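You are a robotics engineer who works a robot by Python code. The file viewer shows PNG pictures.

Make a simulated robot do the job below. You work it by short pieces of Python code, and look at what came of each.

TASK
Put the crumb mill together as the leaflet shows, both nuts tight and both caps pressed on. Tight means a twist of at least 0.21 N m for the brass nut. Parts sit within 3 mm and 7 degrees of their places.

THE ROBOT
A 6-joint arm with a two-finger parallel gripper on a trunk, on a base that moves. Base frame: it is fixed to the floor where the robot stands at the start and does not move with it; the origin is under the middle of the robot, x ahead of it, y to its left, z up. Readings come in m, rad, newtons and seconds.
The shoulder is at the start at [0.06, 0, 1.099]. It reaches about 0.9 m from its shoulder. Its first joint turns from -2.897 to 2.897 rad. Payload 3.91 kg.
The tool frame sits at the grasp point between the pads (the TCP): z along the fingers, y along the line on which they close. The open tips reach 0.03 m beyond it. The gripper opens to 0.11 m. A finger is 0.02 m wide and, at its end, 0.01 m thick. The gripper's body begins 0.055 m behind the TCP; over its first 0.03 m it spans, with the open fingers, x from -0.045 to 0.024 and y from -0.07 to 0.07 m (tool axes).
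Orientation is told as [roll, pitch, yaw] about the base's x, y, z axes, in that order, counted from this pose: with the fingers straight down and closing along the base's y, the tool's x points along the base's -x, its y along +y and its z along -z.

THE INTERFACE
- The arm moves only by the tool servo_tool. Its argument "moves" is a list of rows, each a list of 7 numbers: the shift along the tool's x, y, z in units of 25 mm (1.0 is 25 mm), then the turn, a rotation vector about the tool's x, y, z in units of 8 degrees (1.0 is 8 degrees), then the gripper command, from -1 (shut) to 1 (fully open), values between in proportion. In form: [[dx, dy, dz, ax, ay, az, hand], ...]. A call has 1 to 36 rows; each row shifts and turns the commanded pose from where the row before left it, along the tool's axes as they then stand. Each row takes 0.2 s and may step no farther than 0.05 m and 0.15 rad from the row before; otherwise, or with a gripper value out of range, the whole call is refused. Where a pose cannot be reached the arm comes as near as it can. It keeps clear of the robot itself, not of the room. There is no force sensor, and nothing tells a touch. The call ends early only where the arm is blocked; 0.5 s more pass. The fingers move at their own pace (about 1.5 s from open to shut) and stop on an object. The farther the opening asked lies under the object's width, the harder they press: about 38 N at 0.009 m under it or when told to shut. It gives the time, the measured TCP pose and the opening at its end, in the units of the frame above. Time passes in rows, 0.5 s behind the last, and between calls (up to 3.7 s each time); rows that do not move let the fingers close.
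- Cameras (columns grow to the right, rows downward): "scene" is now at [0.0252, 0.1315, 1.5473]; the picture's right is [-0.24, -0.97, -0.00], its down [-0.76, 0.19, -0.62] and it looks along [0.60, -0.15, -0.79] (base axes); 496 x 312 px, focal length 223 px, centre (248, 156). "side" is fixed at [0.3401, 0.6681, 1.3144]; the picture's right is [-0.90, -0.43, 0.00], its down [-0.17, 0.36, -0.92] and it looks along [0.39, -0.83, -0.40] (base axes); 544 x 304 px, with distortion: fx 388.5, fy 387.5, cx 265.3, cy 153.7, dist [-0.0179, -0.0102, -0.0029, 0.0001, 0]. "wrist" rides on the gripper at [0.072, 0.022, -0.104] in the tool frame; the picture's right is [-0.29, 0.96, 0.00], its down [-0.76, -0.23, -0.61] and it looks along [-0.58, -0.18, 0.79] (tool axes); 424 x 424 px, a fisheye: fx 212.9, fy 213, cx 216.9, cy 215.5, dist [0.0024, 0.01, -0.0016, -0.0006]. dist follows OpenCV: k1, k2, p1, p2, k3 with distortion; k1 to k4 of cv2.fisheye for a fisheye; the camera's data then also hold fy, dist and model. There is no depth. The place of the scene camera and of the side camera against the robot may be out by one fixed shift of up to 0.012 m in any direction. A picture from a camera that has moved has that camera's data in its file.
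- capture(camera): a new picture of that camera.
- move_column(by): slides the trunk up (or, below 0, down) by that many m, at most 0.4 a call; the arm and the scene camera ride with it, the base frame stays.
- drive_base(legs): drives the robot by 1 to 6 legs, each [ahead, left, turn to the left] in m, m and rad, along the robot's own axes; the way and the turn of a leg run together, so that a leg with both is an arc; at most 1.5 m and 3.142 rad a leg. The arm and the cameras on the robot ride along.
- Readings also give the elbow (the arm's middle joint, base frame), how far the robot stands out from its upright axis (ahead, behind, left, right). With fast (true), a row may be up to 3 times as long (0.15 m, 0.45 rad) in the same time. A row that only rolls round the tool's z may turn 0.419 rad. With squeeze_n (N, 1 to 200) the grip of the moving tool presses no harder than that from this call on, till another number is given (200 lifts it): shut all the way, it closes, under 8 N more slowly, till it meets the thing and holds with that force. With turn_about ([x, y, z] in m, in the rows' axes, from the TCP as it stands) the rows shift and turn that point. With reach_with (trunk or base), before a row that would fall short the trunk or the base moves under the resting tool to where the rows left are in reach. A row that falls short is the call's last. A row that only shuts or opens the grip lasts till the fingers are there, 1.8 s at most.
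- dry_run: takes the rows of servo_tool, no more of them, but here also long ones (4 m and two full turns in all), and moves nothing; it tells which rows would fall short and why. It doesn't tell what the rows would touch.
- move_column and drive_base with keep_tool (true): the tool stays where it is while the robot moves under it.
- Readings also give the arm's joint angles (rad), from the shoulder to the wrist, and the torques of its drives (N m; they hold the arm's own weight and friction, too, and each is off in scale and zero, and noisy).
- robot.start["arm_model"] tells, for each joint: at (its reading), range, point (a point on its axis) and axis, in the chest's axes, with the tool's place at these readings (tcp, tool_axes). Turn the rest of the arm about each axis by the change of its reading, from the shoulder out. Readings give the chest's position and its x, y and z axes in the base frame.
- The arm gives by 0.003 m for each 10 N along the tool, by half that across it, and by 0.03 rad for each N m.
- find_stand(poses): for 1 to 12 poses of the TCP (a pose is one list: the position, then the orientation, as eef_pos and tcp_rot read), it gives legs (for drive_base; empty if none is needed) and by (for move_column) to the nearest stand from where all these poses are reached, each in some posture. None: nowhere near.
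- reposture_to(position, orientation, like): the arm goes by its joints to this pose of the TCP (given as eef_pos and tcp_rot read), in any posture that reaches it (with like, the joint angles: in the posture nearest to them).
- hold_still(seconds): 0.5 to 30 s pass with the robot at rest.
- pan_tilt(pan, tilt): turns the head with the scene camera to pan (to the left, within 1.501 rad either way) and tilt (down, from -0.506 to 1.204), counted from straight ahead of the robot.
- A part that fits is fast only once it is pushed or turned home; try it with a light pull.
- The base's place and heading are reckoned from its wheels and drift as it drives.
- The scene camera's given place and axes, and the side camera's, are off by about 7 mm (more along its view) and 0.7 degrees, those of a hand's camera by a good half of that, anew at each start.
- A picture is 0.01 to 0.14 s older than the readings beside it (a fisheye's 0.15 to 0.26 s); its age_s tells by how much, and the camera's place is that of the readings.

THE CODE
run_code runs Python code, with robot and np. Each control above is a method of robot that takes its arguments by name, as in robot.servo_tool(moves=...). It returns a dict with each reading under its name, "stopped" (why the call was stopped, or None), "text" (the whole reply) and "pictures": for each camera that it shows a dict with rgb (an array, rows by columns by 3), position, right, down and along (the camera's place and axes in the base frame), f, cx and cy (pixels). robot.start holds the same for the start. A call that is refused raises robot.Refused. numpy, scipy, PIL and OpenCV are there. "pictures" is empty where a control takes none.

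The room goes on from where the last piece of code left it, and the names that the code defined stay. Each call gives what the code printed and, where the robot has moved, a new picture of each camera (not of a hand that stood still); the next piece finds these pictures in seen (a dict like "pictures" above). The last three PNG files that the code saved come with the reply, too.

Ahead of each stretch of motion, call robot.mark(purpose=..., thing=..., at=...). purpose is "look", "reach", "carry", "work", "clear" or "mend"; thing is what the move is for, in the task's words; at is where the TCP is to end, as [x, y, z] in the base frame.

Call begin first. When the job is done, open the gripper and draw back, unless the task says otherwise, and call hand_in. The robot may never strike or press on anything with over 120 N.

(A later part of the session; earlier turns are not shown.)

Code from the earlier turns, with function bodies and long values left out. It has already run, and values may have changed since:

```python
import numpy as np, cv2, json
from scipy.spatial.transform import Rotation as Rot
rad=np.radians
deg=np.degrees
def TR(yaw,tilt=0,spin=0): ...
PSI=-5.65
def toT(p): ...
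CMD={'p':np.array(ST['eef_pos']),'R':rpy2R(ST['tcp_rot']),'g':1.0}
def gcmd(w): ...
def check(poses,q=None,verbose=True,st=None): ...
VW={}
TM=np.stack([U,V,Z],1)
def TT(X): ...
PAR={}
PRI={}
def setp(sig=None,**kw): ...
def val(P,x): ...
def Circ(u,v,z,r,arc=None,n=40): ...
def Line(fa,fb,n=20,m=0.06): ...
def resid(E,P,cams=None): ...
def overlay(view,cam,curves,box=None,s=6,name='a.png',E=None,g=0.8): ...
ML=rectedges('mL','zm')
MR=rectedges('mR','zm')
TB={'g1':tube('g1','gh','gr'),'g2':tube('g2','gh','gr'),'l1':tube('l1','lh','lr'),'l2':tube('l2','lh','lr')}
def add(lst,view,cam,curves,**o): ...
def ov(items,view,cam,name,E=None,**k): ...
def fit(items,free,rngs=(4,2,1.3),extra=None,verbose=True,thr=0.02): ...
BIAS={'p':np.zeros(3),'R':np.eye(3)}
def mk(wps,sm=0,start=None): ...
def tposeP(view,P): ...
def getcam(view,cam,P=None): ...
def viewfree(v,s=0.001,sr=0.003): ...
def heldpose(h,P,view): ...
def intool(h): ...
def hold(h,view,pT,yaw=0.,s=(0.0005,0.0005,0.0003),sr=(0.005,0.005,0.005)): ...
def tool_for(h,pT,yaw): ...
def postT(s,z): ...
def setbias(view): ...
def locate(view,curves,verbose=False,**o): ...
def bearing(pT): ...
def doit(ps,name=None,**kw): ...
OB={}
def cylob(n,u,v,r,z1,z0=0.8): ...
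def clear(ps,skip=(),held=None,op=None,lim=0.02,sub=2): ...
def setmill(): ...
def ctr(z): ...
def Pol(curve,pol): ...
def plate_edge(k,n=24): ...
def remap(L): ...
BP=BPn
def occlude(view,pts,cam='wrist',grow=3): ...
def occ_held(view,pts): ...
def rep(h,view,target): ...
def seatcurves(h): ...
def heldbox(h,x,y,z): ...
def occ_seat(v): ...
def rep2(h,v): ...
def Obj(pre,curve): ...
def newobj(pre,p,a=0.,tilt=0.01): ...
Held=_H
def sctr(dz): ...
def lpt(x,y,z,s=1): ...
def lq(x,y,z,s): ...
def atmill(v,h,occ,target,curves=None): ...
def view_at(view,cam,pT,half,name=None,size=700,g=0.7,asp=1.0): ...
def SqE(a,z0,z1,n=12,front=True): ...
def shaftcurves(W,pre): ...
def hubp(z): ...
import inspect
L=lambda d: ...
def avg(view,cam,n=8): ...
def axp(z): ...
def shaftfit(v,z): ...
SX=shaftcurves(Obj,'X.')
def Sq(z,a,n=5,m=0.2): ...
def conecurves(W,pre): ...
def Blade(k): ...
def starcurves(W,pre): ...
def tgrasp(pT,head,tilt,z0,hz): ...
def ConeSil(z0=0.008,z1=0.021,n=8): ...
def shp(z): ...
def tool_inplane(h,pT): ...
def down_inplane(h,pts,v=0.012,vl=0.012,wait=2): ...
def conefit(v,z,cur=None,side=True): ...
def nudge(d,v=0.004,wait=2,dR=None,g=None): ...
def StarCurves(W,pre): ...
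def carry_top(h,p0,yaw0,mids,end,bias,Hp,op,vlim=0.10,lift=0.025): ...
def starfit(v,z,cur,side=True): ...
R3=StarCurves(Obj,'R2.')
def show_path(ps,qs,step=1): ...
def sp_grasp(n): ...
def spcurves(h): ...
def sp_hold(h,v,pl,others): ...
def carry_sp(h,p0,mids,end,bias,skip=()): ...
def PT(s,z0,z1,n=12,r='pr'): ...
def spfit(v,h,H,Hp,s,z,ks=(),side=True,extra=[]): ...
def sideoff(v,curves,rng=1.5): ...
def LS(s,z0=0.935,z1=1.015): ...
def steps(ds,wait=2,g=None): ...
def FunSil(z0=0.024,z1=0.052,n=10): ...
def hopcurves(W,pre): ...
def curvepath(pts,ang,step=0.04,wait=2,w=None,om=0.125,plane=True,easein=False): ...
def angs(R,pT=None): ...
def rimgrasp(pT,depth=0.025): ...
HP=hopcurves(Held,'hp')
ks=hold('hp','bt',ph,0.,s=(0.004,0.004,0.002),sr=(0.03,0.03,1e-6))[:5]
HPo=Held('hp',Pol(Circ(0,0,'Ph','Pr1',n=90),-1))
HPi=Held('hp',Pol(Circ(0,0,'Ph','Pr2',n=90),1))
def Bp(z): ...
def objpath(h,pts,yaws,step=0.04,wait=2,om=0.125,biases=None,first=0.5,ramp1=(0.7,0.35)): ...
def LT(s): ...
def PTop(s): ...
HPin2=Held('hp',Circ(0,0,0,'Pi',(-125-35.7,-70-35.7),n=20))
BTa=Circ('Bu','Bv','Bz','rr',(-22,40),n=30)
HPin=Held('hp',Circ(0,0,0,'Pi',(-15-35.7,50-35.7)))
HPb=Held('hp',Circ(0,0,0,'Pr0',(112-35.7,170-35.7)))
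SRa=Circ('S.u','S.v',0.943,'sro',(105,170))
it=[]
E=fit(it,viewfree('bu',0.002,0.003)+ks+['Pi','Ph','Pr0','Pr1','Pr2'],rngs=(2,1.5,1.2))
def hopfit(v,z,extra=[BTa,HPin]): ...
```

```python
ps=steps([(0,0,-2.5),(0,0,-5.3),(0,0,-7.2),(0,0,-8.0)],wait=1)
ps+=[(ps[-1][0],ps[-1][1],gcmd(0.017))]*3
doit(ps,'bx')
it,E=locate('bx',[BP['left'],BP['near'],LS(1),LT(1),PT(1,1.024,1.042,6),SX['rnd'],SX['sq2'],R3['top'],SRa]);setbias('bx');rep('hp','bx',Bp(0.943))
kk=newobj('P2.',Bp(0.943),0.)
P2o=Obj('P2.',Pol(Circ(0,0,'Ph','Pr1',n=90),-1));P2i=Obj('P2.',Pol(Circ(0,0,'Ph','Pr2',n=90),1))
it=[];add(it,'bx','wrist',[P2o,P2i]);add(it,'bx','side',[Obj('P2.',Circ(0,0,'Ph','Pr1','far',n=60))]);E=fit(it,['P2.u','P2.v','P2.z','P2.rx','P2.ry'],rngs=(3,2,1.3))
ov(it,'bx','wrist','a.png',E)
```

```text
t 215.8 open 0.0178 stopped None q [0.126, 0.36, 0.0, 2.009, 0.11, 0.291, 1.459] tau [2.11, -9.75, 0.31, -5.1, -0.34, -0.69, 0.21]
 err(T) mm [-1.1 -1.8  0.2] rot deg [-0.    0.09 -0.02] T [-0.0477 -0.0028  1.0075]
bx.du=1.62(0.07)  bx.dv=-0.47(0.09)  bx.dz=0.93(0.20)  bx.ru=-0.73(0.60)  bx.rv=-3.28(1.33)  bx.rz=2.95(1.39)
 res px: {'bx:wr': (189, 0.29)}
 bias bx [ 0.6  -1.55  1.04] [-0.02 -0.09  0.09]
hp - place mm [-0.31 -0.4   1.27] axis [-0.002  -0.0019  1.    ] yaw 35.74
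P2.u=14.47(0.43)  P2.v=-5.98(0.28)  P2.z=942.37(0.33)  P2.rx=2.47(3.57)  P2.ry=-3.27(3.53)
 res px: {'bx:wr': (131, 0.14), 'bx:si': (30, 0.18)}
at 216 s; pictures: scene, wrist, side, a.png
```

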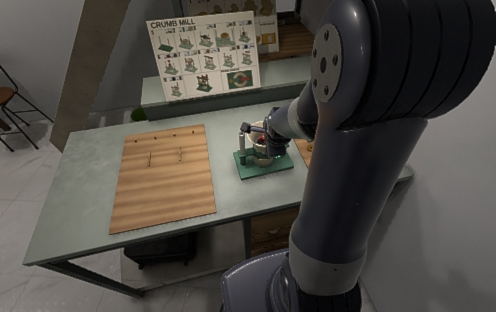

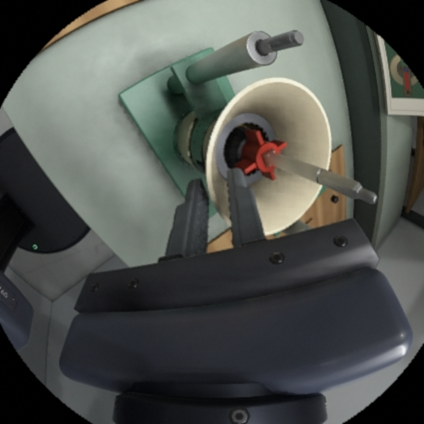

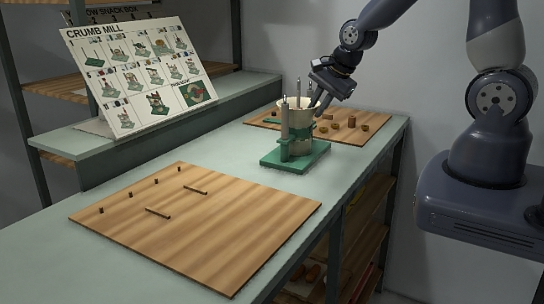

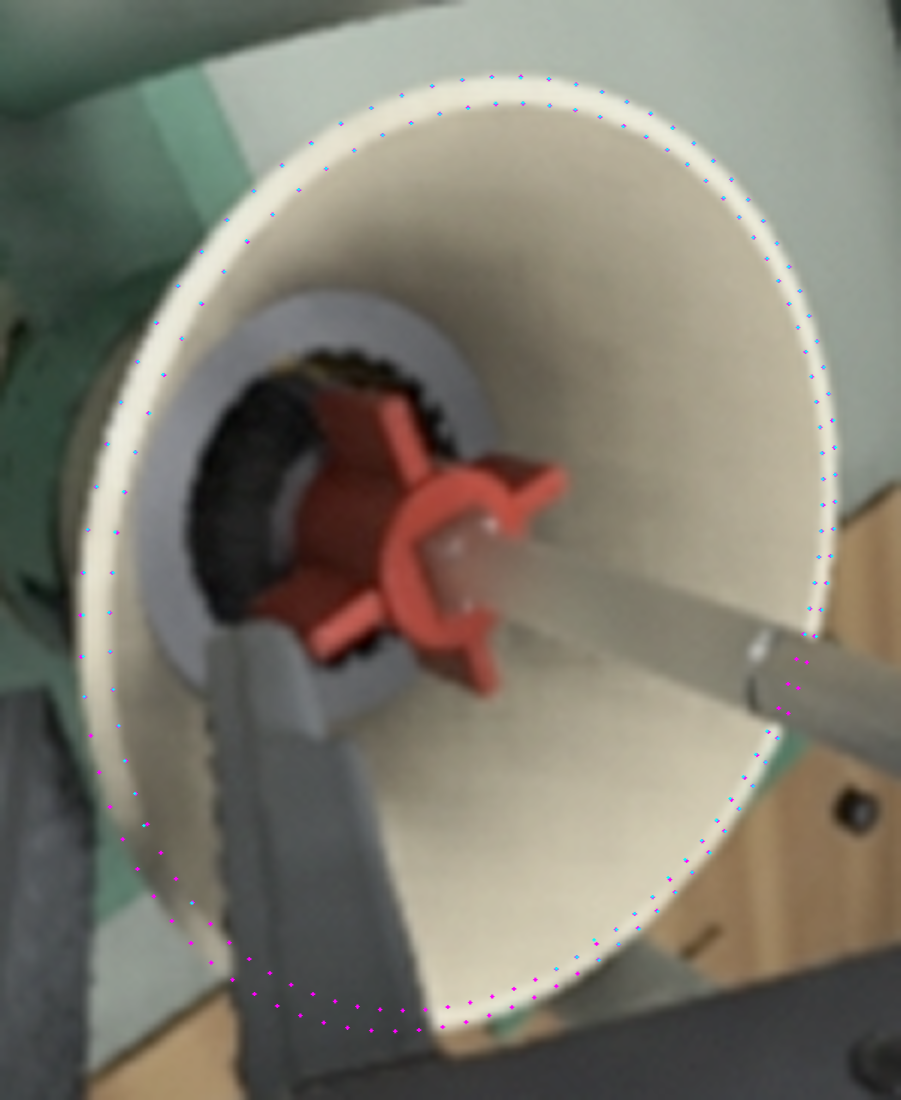

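```python
cylob('hopper',PAR['P2.u'],PAR['P2.v'],0.060,1.0025,0.98)
newobj('G.',[0.1545,-0.2235,PAR['zm']],np.arctan2(0.2307-0.2165,0.235-0.0753));setp(Gl=0.096,Gw=0.016,Gt=0.008,Gr=0.0048,Gc=0.0085,Gs=0.080)
def Edge(a,b,n=16,m=0.06): return Line(lambda P:[val(P,x) if not isinstance(x,tuple) else x[0]*P[x[1]] for x in a],lambda P:[val(P,x) if not isinstance(x,tuple) else x[0]*P[x[1]] for x in b],n,m)
def barcurves(W,pre):
    d={}
    for s,k in((1,'p'),(-1,'m')):
        d['h'+k]=W(pre,Circ((lambda s:lambda P:s*P['Gs'])(s),0,'Gt','Gr',n=20))
        for z,zk in(('Gt','t'),(0,'b')):
            d['side'+k+zk]=W(pre,Edge([(-1,'Gl'),(s,'Gw'),z],[(1,'Gl'),(s,'Gw'),z],30,0.02))
            d['end'+k+zk]=W(pre,Edge([(s,'Gl'),(-1,'Gw'),z],[(s,'Gl'),(1,'Gw'),z],8,0.12))
    d['hc']=W(pre,Circ(0,0,'Gt','Gc',n=24));return d
GC=barcurves(Obj,'G.')
overlay('a','wrist',L(GC),name='a.png');overlay('bs','wrist',L(GC),name='b.png',box=(50,0,140,75),s=12);overlay('ap','wrist',L(GC),name='c.png');
```

```text
at 216 s; pictures: a.png, b.png, c.png
```

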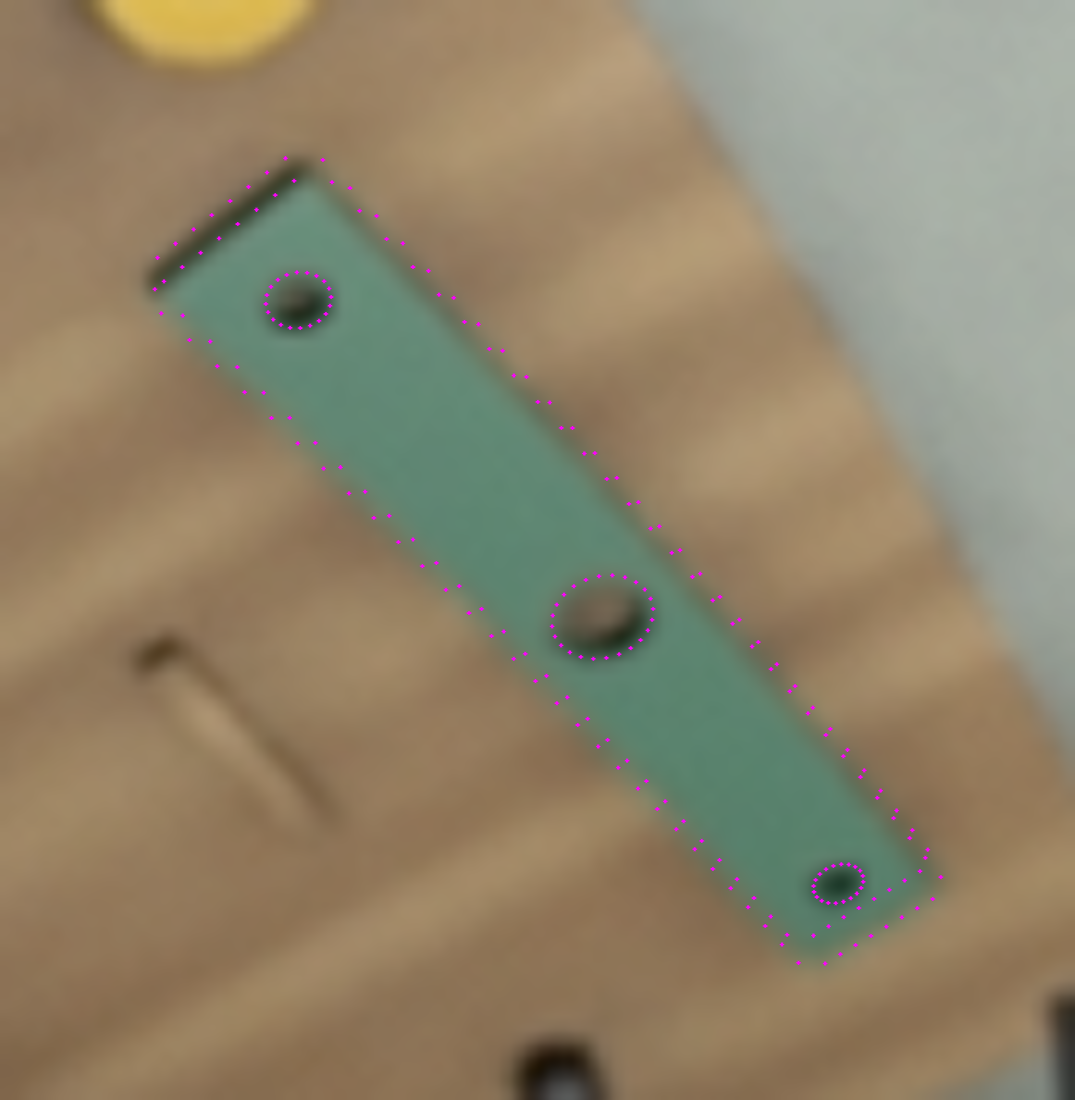

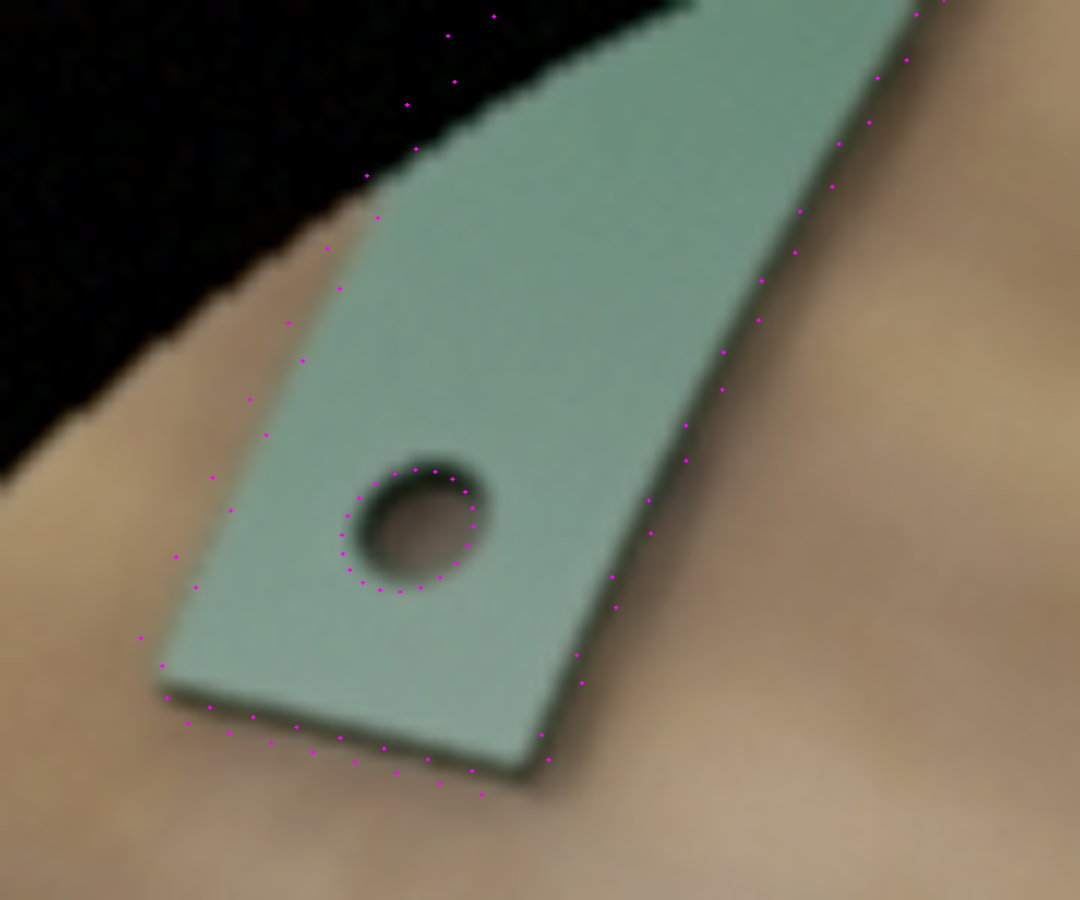

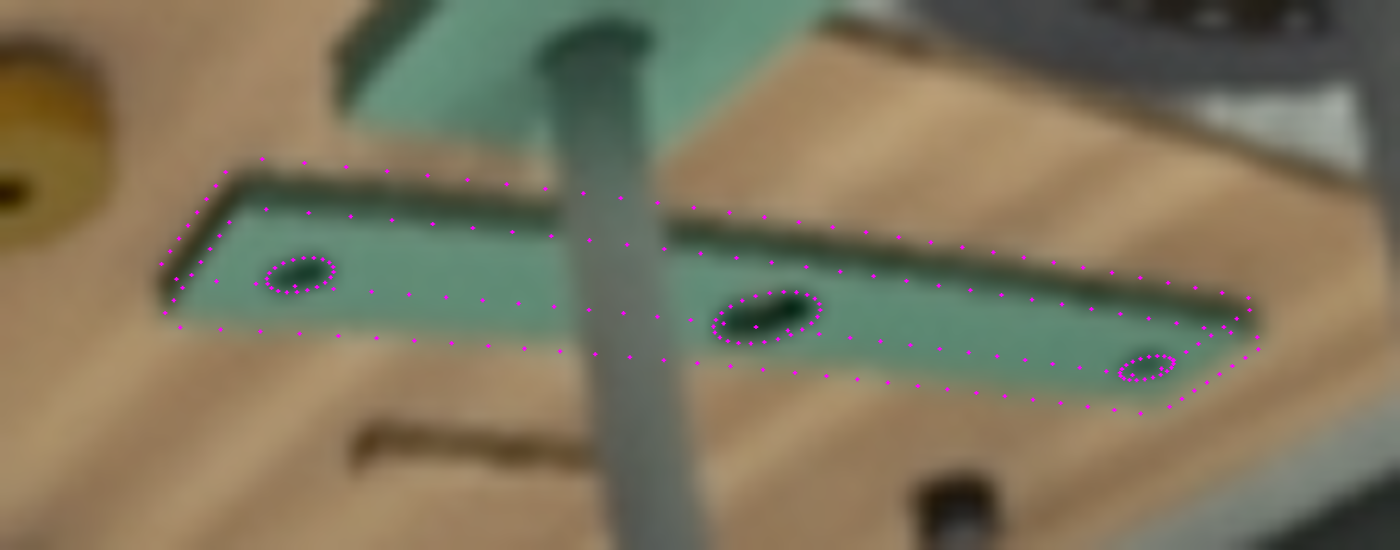

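```python
setp(Gl=0.0955,Gw=0.015,Gt=0.007)
it=[]
add(it,'a','wrist',[GC[k] for k in('hp','hm','hc','sidept','sidemt','endmt','endpt')],thr=0.01)
add(it,'bs','wrist',[GC[k] for k in('hm','sidept','sidemt','endmt')],thr=0.01)
for v in('bo','ao'):
    VW[v].pop('occ_wrist',None);add(it,v,'wrist',[GC[k] for k in('hp','hm','hc','sidept','sidepb','sidemt')],thr=0.01)
E=fit(it,['G.u','G.v','G.a','Gl','Gw','Gt','Gr','Gc','Gs'],rngs=(2,1.3,1))
OB['topbar']=('b',PAR['G.u'],PAR['G.v'],PAR['G.a'],PAR['Gl'],PAR['Gw'],0.8,PAR['zm']+PAR['Gt'])
for n in('nA','nB','bu'): cylob(n,PAR[n+'u'],PAR[n+'v'],0.015,0.867)
print(OB['knob'],OB['topbar'])
pgT=np.array([PAR['G.u'],PAR['G.v'],PAR['zm']+0.0315]);yG=deg(PAR['G.a'])
BIAS.update(p=TM@np.array([0.0005,-0.0015,0.0005]),R=np.eye(3));bT=TM.T@BIAS['p']
c0=toT(CMD['p']);z_=TM.T@CMD['R'][:,2];a0=angs(CMD['R'],c0);print(a0)
preT=pgT+[0,0,0.04]
pts=[c0,c0-0.02*z_,c0-0.04*z_,[-0.06,-0.09,1.065],[0.03,-0.185,1.02],[0.13,-0.22,0.96],preT-bT]
ps=curvepath(pts,[a0,a0,a0,[0,21,-62],[0,10,-18],[0,2,yG-bearing(pgT)-8],[0,0,yG-bearing(preT-bT)-0.05]],w=[0.017,0.017,0.017,0.03,0.05,0.05,0.05],step=0.04)
qs=check(ps);clear(ps);show_path(ps,qs,3)
```

```text
G.u=155.38(0.12)  G.v=-223.75(0.07)  G.a=91.14(1.11)  Gl=95.38(0.12)  Gw=14.77(0.07)  Gt=7.46(0.11)  Gr=5.02(0.06)  Gc=8.27(0.14)  Gs=79.84(0.12)
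 res px: {'a:wr': (140, 0.24), 'bs:wr': (42, 0.14), 'bo:wr': (153, 0.34), 'ao:wr': (152, 0.19)}
('c', -0.04, -0.306, 0.013, 0.8, 0.888) ('b', np.float64(0.15538356264766723), np.float64(-0.2237479670334105), np.float64(0.09114163486470832), np.float64(0.0953838596319068), np.float64(0.014772755039513218), 0.8, np.float64(0.8558450363484709))
[  2.7704  27.7921 -93.114 ]
rows 20 worst ik err 0.0000 q end [ 0.41  1.3   0.    0.5   0.    1.35 -0.5 ] min [ 0.12  0.22  0.    0.5   0.    0.34 -0.5 ] max [0.44 1.3  0.   2.02 0.09 1.35 1.48] max dq 0.16
 clear mm: {'fing-hopper': (-8.8, 0), 'fing-star': (16.5, 0)}
0 [-0.0558 -0.0005  1.0248] head -3.4 tilt 27.8 bear -6.2 [0.12 0.3  0.   2.02 0.09 0.34 1.48] 17
3 [-0.061  -0.0799  1.0647] head -17.2 tilt 21.9 bear -17.4 [0.3  0.26 0.   1.87 0.   0.63 1.14] 30
6 [-0.0257 -0.1448  1.0492] head -23.6 tilt 15.4 bear -23.7 [0.41 0.46 0.   1.63 0.   0.79 0.69] 50
9 [ 0.0305 -0.1853  1.0197] head -25.2 tilt 10.0 bear -25.2 [0.44 0.7  0.   1.33 0.   0.94 0.31] 50
12 [ 0.0809 -0.2072  0.9943] head -25.0 tilt 5.7 bear -25.1 [ 0.44  0.9   0.    1.04  0.    1.1  -0.05] 50
15 [ 0.1353 -0.2206  0.9538] head -24.1 tilt 1.6 bear -24.1 [ 0.42  1.16  0.    0.67  0.    1.29 -0.4 ] 50
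18 [ 0.1549 -0.2222  0.9194] head 156.5 tilt 0.0 bear -23.5 [ 0.41  1.3   0.    0.5   0.    1.35 -0.5 ] 50
19 [ 0.1549 -0.2222  0.9194] head 156.5 tilt 0.0 bear -23.5 [ 0.41  1.3   0.    0.5   0.    1.35 -0.5 ] 50
at 216 s; pictures: none, as the robot has not moved
```

```python
clear(ps[2:]) if False else None
robot.mark(purpose='reach',thing='top bar',at=[float(x) for x in TT(pgT)])
doit(ps,'by')
GV=[GC[k] for k in('hm','hc','sidept','sidemt','endmt')]
it,E=locate('by',GV+[MR['left'],MR['far'],TB['nA']['top'],TB['nB']['top']]);setbias('by')
ov(it,'by','wrist','a.png',E)
```

```text
t 220.5 open 0.0502 stopped None q [0.412, 1.299, 0.0, 0.483, -0.002, 1.361, -0.508] tau [1.95, -25.3, 0.26, -7.07, -0.32, -0.16, 0.21]
 err(T) mm [ 1.2 -3.7  0.6] rot deg [-0.06  0.29  0.26] T [ 0.1561 -0.2259  0.92  ]
by.du=0.90(0.14)  by.dv=-0.40(0.14)  by.dz=1.28(0.20)  by.ru=1.91(1.79)  by.rv=-0.26(1.70)  by.rz=-1.12(0.62)
 res px: {'by:wr': (153, 0.32)}
 bias by [ 1.19 -3.6   1.32] [0.11 0.2  0.14]
at 221 s; pictures: scene, wrist, side, a.png
```

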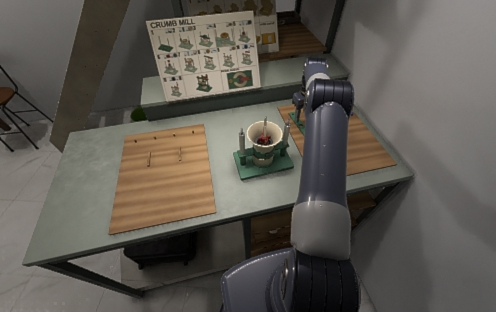

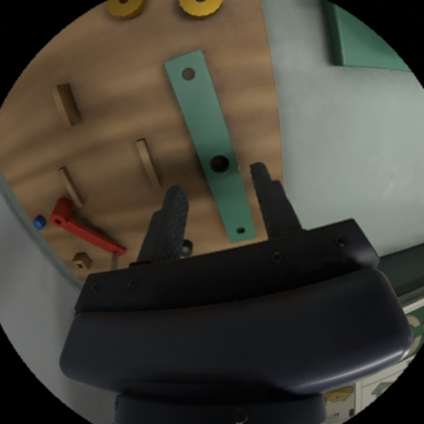

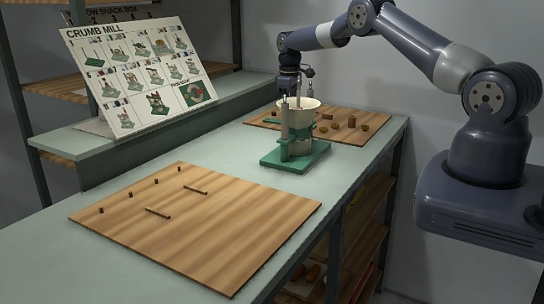

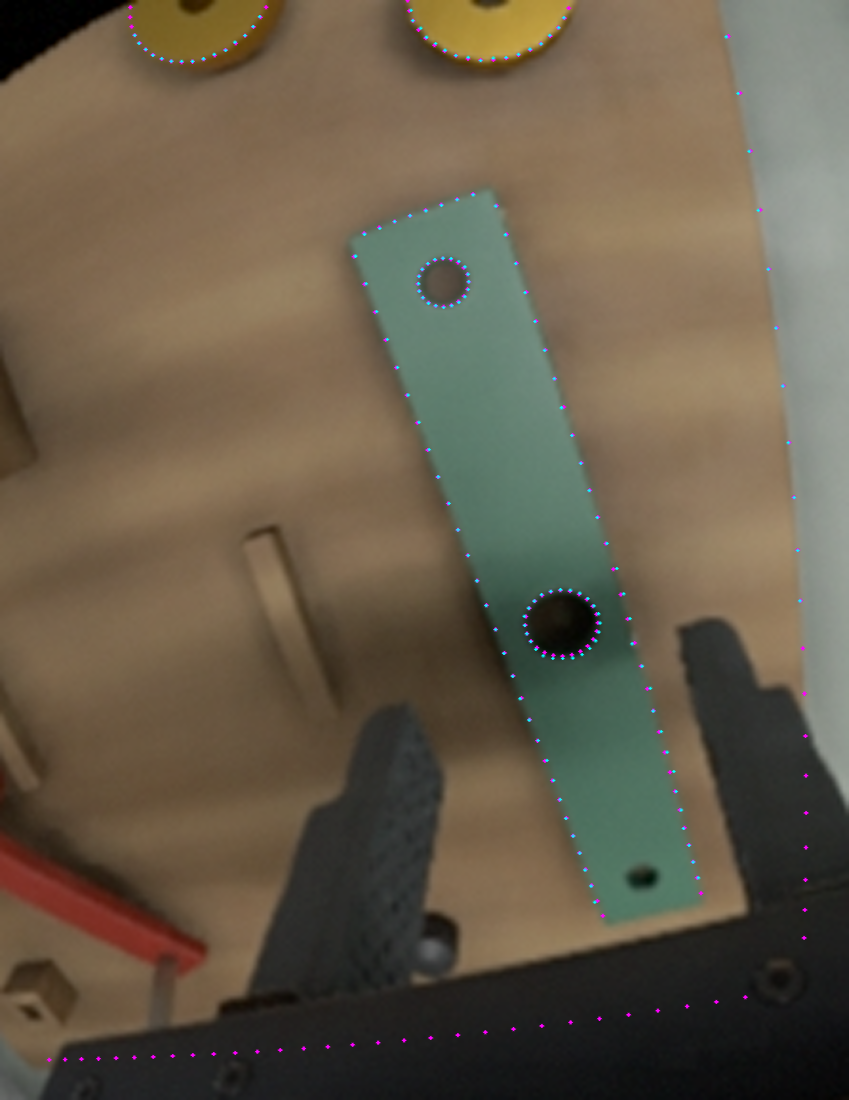

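```python
it=[]
add(it,'a','wrist',[GC[k] for k in('hp','hm','hc','sidept','sidemt','endmt','endpt')],thr=0.01)
add(it,'bs','wrist',[GC[k] for k in('hm','sidept','sidemt','endmt')],thr=0.01)
for v in('bo','ao'): add(it,v,'wrist',[GC[k] for k in('hp','hm','hc','sidept','sidepb','sidemt')],thr=0.01)
add(it,'by','wrist',GV+[GC['hp'],GC['endpt'],MR['left'],TB['nA']['top'],TB['nB']['top']],thr=0.01)
PRI['Gs']=(0.080,0.0001)
E=fit(it,['G.u','G.v','G.a','Gl','Gw','Gt','Gr','Gc','Gs']+viewfree('by'),rngs=(1.5,1));setbias('by')
pgT=np.array([PAR['G.u'],PAR['G.v'],PAR['zm']+0.0313]);yG=deg(PAR['G.a']);Rg=TR(PSI+yG)
b=TM.T@BIAS['p'];b[2]=0.001;BIAS['p']=TM@b
ps=mk([dict(p=TT(pgT),R=Rg,v=0.015,w=0.044,wait=1)]);check(ps)
ps+=[(ps[-1][0],ps[-1][1],-1)]*2
doit(ps,'bz')
it,E=locate('bz',[MR['left'],TB['nA']['top'],BP['right'],BP['far']])
pG=np.array([PAR['G.u'],PAR['G.v'],PAR['zm']])
ks=hold('hg','bz',pG,PAR['G.a'],s=(0.001,0.002,0.0003),sr=(0.005,0.005,0.01))
HG=barcurves(Held,'hg');HGV=[HG[k] for k in('hm','hc','sidept','sidemt','endmt')]
add(it,'bz','wrist',HGV,thr=0.01)
E=fit(it,viewfree('bz')+ks,rngs=(4,2,1.2));ov(it,'bz','wrist','a.png',E);setbias('bz');rep('hg','bz',pG);print(intool('hg'))
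```

```text
G.u=155.57(0.09)  G.v=-223.74(0.06)  G.a=90.74(0.84)  Gl=95.48(0.09)  Gw=14.72(0.05)  Gt=7.34(0.09)  Gr=5.04(0.04)  Gc=8.57(0.08)  Gs=79.99(0.07)  by.du=1.06(0.15)  by.dv=-0.56(0.19)  by.dz=0.95(0.15)  by.ru=4.21(2.39)  by.rv=1.90(1.60)  by.rz=-1.34(0.73)
 res px: {'a:wr': (140, 0.26), 'bs:wr': (42, 0.12), 'bo:wr': (153, 0.32), 'ao:wr': (152, 0.25), 'by:wr': (173, 0.25)}
 bias by [ 1.35 -3.77  1.  ] [0.25 0.32 0.13]
rows 5 worst ik err 0.0000 q end [ 0.4   1.34  0.    0.53 -0.    1.27 -0.5 ] min [ 0.4   1.3   0.    0.51 -0.    1.27 -0.5 ] max [ 0.41  1.34  0.    0.53  0.    1.33 -0.5 ] max dq 0.03
t 222.6 open 0.0297 stopped None q [0.407, 1.339, 0.0, 0.532, -0.003, 1.264, -0.496] tau [2.33, -24.04, 0.21, -7.29, -0.48, -0.07, 0.23]
 err(T) mm [-1.  -1.6  0.1] rot deg [-0.01  0.07  0.06] T [ 0.1533 -0.2216  0.8788]
bz.du=1.39(0.20)  bz.dv=0.18(0.30)  bz.dz=0.11(0.96)  bz.ru=0.07(1.99)  bz.rv=0.46(1.94)  bz.rz=-2.53(1.25)
 res px: {'bz:wr': (16, 0.14)}
held hg origin in tool [-0.0014 -0.0033  0.0292]
bz.du=1.29(0.23)  bz.dv=0.15(0.31)  bz.dz=0.10(0.96)  bz.ru=0.12(2.98)  bz.rv=0.41(2.87)  bz.rz=-3.33(1.43)  hg.x=-0.55(0.05)  hg.y=2.08(0.09)  hg.z=-0.13(0.18)  hg.rx=-1.22(4.84)  hg.ry=2.96(4.04)  hg.rz=10.84(1.52)
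 res px: {'bz:wr': (73, 0.51)}
 bias bz [-0.43 -0.45 -1.14] [-0.07  0.22 -0.19]
hg - place mm [-0.84  1.99 -0.14] axis [0.0028 0.0014 1.    ] yaw 5.77
(array([-0.0008, -0.0012,  0.0293]), array([[-0.9999,  0.0156, -0.0042],
       [ 0.0156,  0.9999, -0.0044],
       [ 0.0041, -0.0044, -1.    ]]))
at 223 s; pictures: scene, wrist, side, a.png
```

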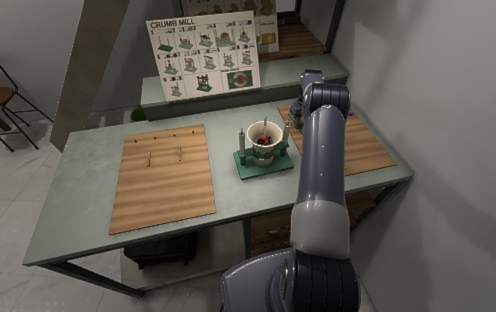

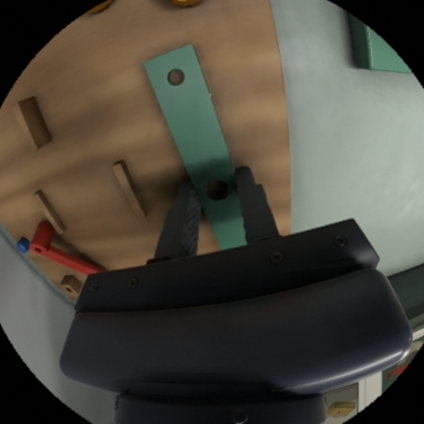

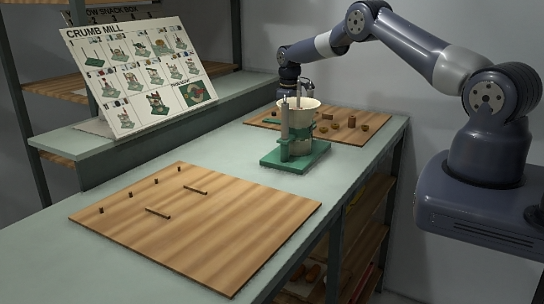

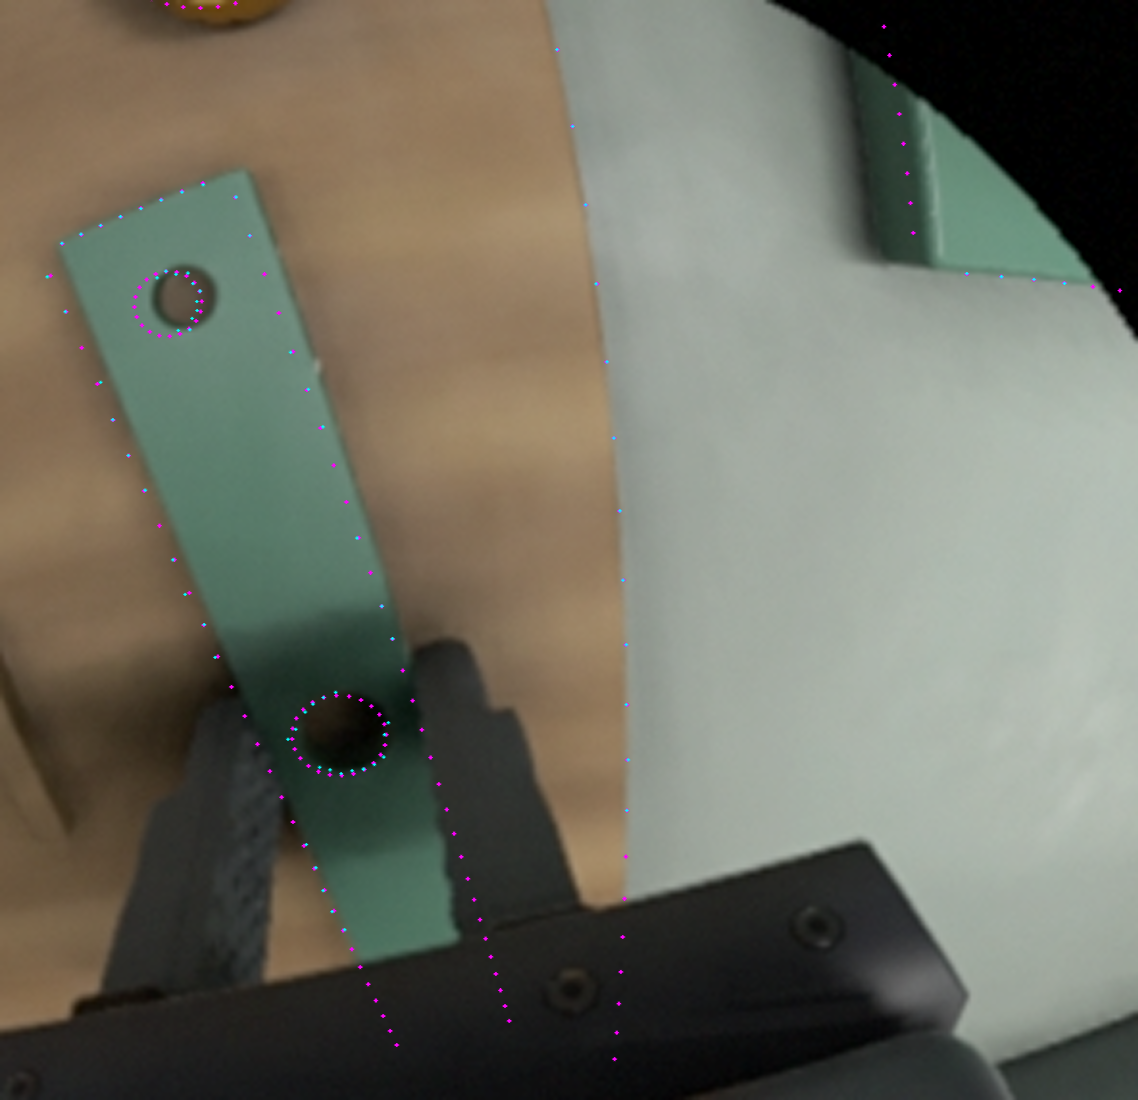

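```python
p,R=tposeP('bz',PAR);pin=pG-R[:,1]*((pG-p)@R[:,1]);pin[2]=PAR['zm']
ks=hold('hg','bz',pin,np.arctan2(-R[1,0],-R[0,0]),s=(0.002,0.0004,0.002),sr=(0.004,0.008,0.005))
it=[];add(it,'bz','wrist',HGV,thr=0.01)
E=fit(it,ks,rngs=(3,2,1.2));rep('hg','bz',pG);print(intool('hg'))
overlay('bz','wrist',HGV+[MR['left'],BP['right'],BP['far']],name='a.png',E=E);overlay('by','wrist',[MR['left'],BP['right'],BP['far']],name='b.png',box=(250,0,424,130),s=7);
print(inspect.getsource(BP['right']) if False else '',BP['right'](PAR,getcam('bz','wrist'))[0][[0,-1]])
```

```text
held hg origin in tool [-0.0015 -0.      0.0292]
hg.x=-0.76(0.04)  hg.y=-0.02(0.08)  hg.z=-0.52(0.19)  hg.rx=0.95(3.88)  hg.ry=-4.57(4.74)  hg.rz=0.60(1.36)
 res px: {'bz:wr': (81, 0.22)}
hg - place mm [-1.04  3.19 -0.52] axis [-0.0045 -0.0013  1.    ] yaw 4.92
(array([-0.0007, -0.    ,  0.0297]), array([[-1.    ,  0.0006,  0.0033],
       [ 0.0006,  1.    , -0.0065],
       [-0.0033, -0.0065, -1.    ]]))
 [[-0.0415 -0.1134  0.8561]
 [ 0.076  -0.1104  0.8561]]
at 223 s; pictures: a.png, b.png
```

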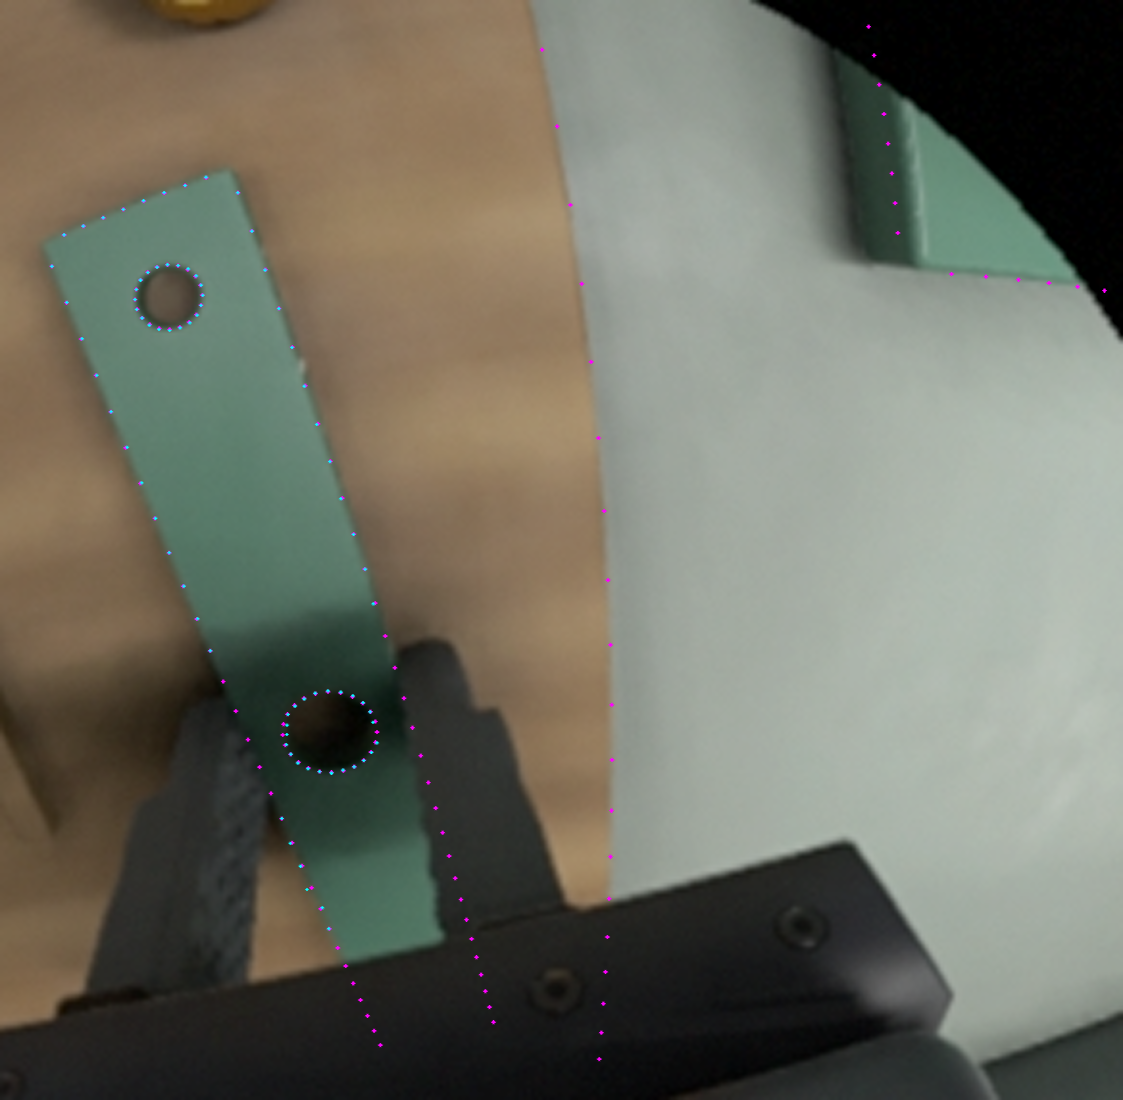

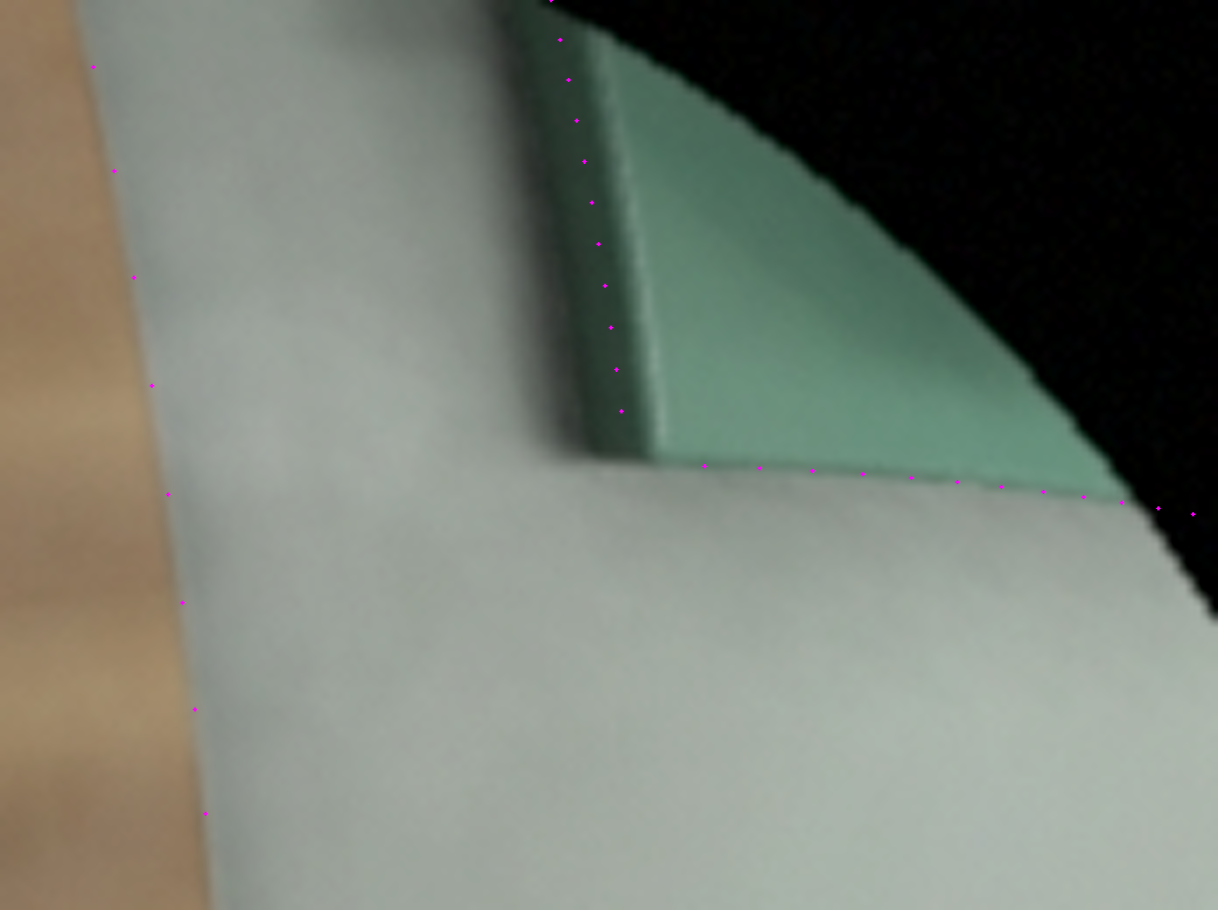

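```python
OB.pop('topbar',None);PAR['hg.rx']=0.;PAR['hg.ry']=-0.002
HGp=heldbox('hg',(-0.0955,0.0955),(-0.0148,0.0148),(0,0.0075))
po,Ro=intool('hg');loc=(HGp-po)@Ro;keep=(np.hypot(loc[:,0],loc[:,1])>0.0085)&(np.hypot(np.abs(loc[:,0])-0.08,loc[:,1])>0.005);HGp=HGp[keep]
p0_,R0h=heldpose('hg',PAR,'bz');y0=deg(np.arctan2(R0h[1,0],R0h[0,0]));yM=deg(PAR['ba'])+90
b0=BIAS['p'].copy();b1=TM@np.array([0.0003,-0.0019,0.001])
BIAS.update(p=b1,R=Rot.from_rotvec(TM@rad(np.array([-0.15,0.15,0.1]))).as_matrix())
pts=[p0_,p0_+[0,0,0.03],[0.12,-0.19,0.98],[0.06,-0.10,1.075],[0.025,-0.03,1.092],ctr(1.080),ctr(1.050)]
ps=objpath('hg',pts,[y0,y0,y0+22,y0+58,yM-6,yM,yM],step=[0.02,0.03,0.04,0.04,0.025,0.012,0.012],biases=[b0,b0]+[b1]*5)
qs=check(ps);clear(ps,held=HGp,op=0.03);show_path(ps,qs,3)
```

```text
rows 21 worst ik err 0.0000 q end [ 0.1   0.54  0.    1.37  0.    1.22 -1.7 ] min [ 0.1   0.51  0.    0.53 -0.    1.22 -1.7 ] max [ 0.4   1.32  0.    1.37  0.    1.38 -0.5 ] max dq 0.11
 clear mm: {'held-shaft': (2.6, 16), 'held-postR': (3.8, 18), 'held-postL': (4.1, 18), 'held-table': (7.7, 0), 'fing-table': (7.8, 0), 'fing-shaft': (8.8, 18)}
0 [ 0.1542 -0.22    0.8894] head -37.4 tilt 0.4 bear -23.4 [ 0.4   1.32  0.    0.53 -0.    1.28 -0.5 ] 0
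3 [ 0.1359 -0.2044  0.9738] head -36.3 tilt 0.3 bear -22.8 [ 0.39  1.13  0.    0.66 -0.    1.35 -0.68] 0
6 [ 0.1015 -0.1663  1.0446] head -22.4 tilt 0.3 bear -20.7 [ 0.36  0.9   0.    0.87  0.    1.36 -1.01] 0
9 [ 0.0663 -0.1107  1.0976] head -7.3 tilt 0.4 bear -16.5 [ 0.28  0.71  0.    1.04  0.    1.38 -1.31] 0
12 [ 0.0337 -0.0484  1.1188] head 6.5 tilt 0.5 bear -10.6 [ 0.18  0.57  0.    1.21  0.    1.36 -1.57] 0
15 [ 0.0141 -0.0059  1.1028] head 14.0 tilt 0.5 bear -5.9 [ 0.1   0.51  0.    1.34  0.    1.28 -1.7 ] 0
18 [ 0.0141 -0.0059  1.0787] head 14.0 tilt 0.5 bear -5.9 [ 0.1   0.54  0.    1.37  0.    1.22 -1.7 ] 0
20 [ 0.0141 -0.0059  1.0787] head 14.0 tilt 0.5 bear -5.9 [ 0.1   0.54  0.    1.37  0.    1.22 -1.7 ] 0
at 223 s; pictures: none, as the robot has not moved
```

```python
robot.mark(purpose='carry',thing='top bar',at=[float(x) for x in tool_for('hg',ctr(1.021),rad(yM))[0]])
doit(ps,'ca')
overlay('ca','wrist',HGV+[P2o,LT(-1),PTop(-1),LS(-1),BP['right'],BP['near'],BP['far'],SX['sq2'],SX['pin']],name='a.png',box=(60,0,380,300),s=3.8,g=0.7);overlay('ca','side',[HG['sidept'],HG['sidemt'],HG['endpt'],HG['endpb'],HG['hp'],PT(1,1.024,1.044,5),PT(-1,1.024,1.044,5)],name='b.png');
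```

```text
t 227.7 open 0.0297 stopped None q [0.103, 0.539, 0.0, 1.379, -0.003, 1.215, -1.698] tau [2.42, -16.02, 0.31, -6.94, -0.38, -0.25, 0.17]
 err(T) mm [-1.2 -2.6  0.3] rot deg [-0.44  0.11  0.05] T [ 0.0129 -0.0085  1.079 ]
at 228 s; pictures: scene, wrist, side, a.png, b.png
```

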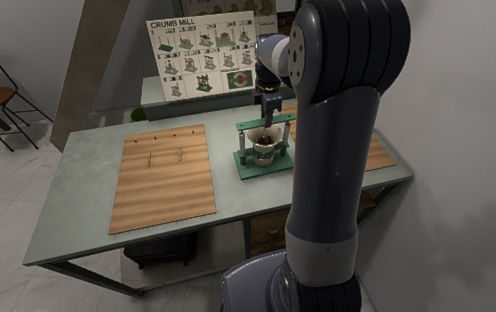

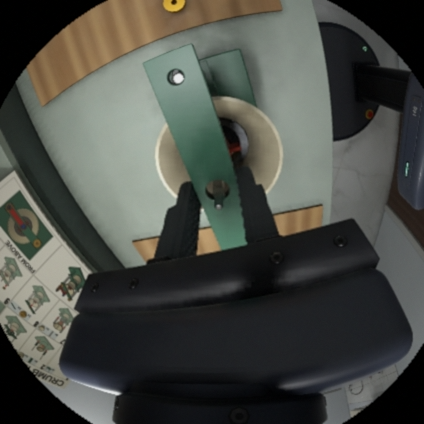

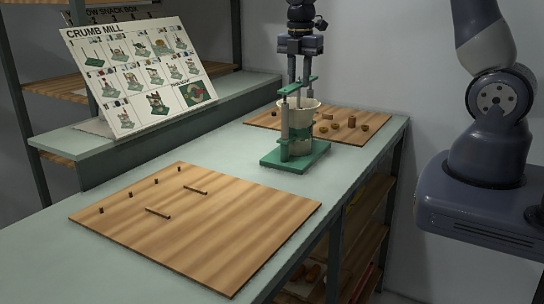

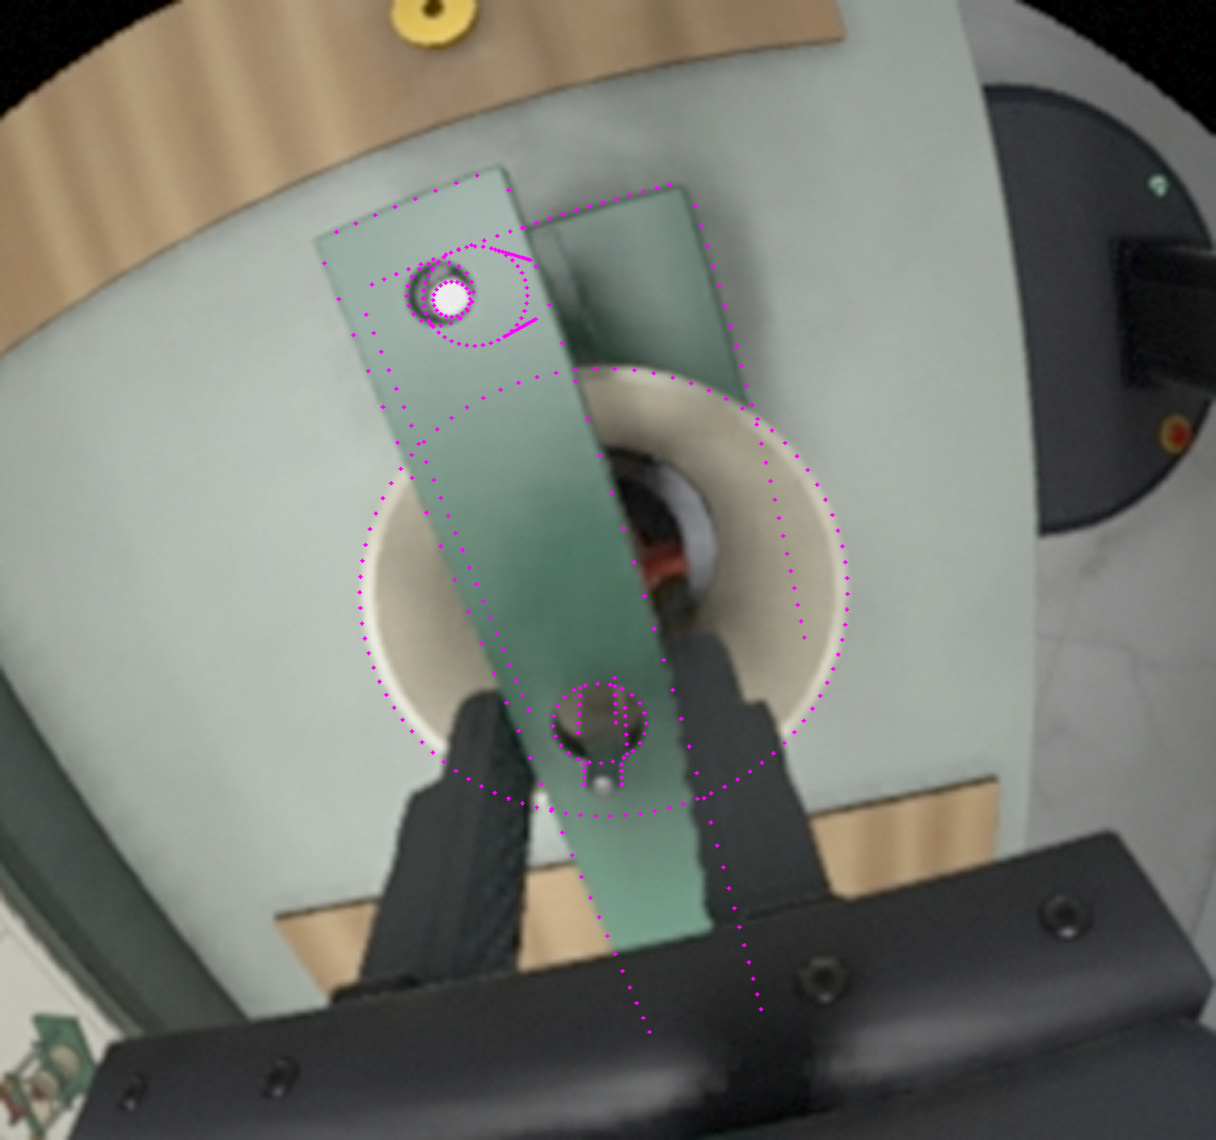

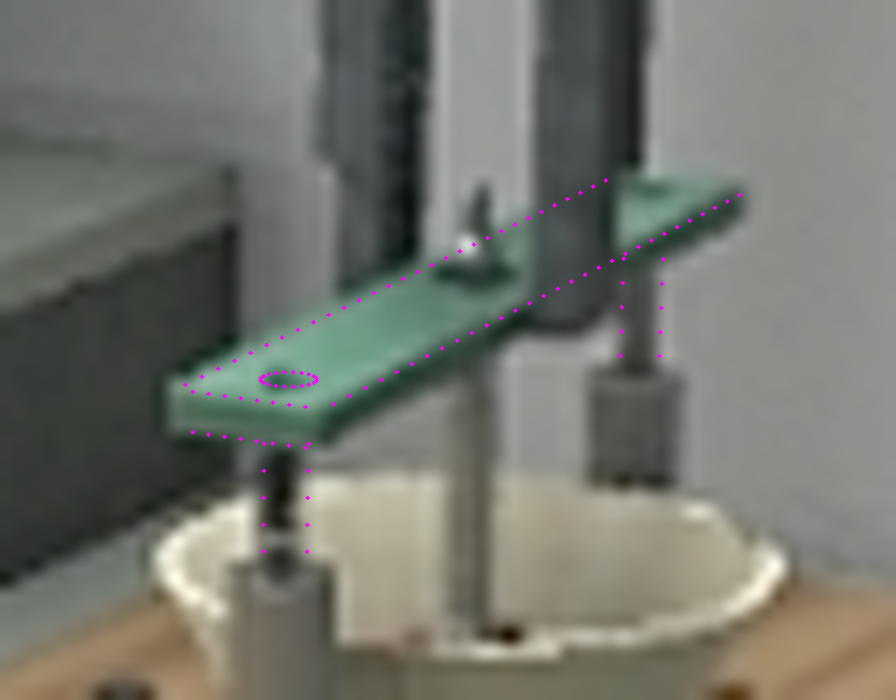

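```python
def barfit(v,z,top=True):
    VW[v].pop('occ_wrist',None);occ_held(v,heldbox('hg',(-0.0955,0.0955),(-0.0148,0.0148),(0,0.0075)))
    it=[];add(it,v,'wrist',[P2o,P2i,BP['right'],BP['near'],MR['left'],ML['right']])
    E=fit(it,viewfree(v,0.002,0.003),rngs=(3,2),verbose=False)
    if top:
        c=PTop(-1);c.held=True;add(it,v,'wrist',[c],w=2)
    add(it,v,'wrist',HGV,thr=0.01)
    E=fit(it,viewfree(v,0.001,0.003)+(['ptr'] if top else []),rngs=(1.5,1.2))
    p,R=heldpose('hg',PAR,v);rep('hg',v,ctr(z));setbias(v)
    for s in(1,-1): print(' hole',s,((p+R@[s*0.08,0,0]-postT(s,z))*1000).round(2))
    overlay(v,'wrist',[HG['hm'],PTop(-1),Held('hg',Circ(-0.08,0,0,'Gr'))],name='a.png',g=0.9,E=E);ov(it,v,'wrist','b.png',E)
barfit('ca',1.050)
```

```text
ca.du=-0.05(0.10)  ca.dv=0.24(0.05)  ca.dz=0.86(0.24)  ca.ru=1.30(0.55)  ca.rv=0.26(0.91)  ca.rz=-2.58(0.87)  ptr=2.90(0.03)
 res px: {'ca:wr': (248, 0.48)}
hg - place mm [-0.05 -0.92 -0.77] axis [-0.0009  0.0022  1.    ] yaw 91.09
 bias ca [ 0.22 -2.76  0.23] [-0.28  0.1  -0.26]
 hole 1 [ 0.45 -0.96 -0.95]
 hole -1 [-0.56 -0.88 -0.59]
at 228 s; pictures: a.png, b.png
```

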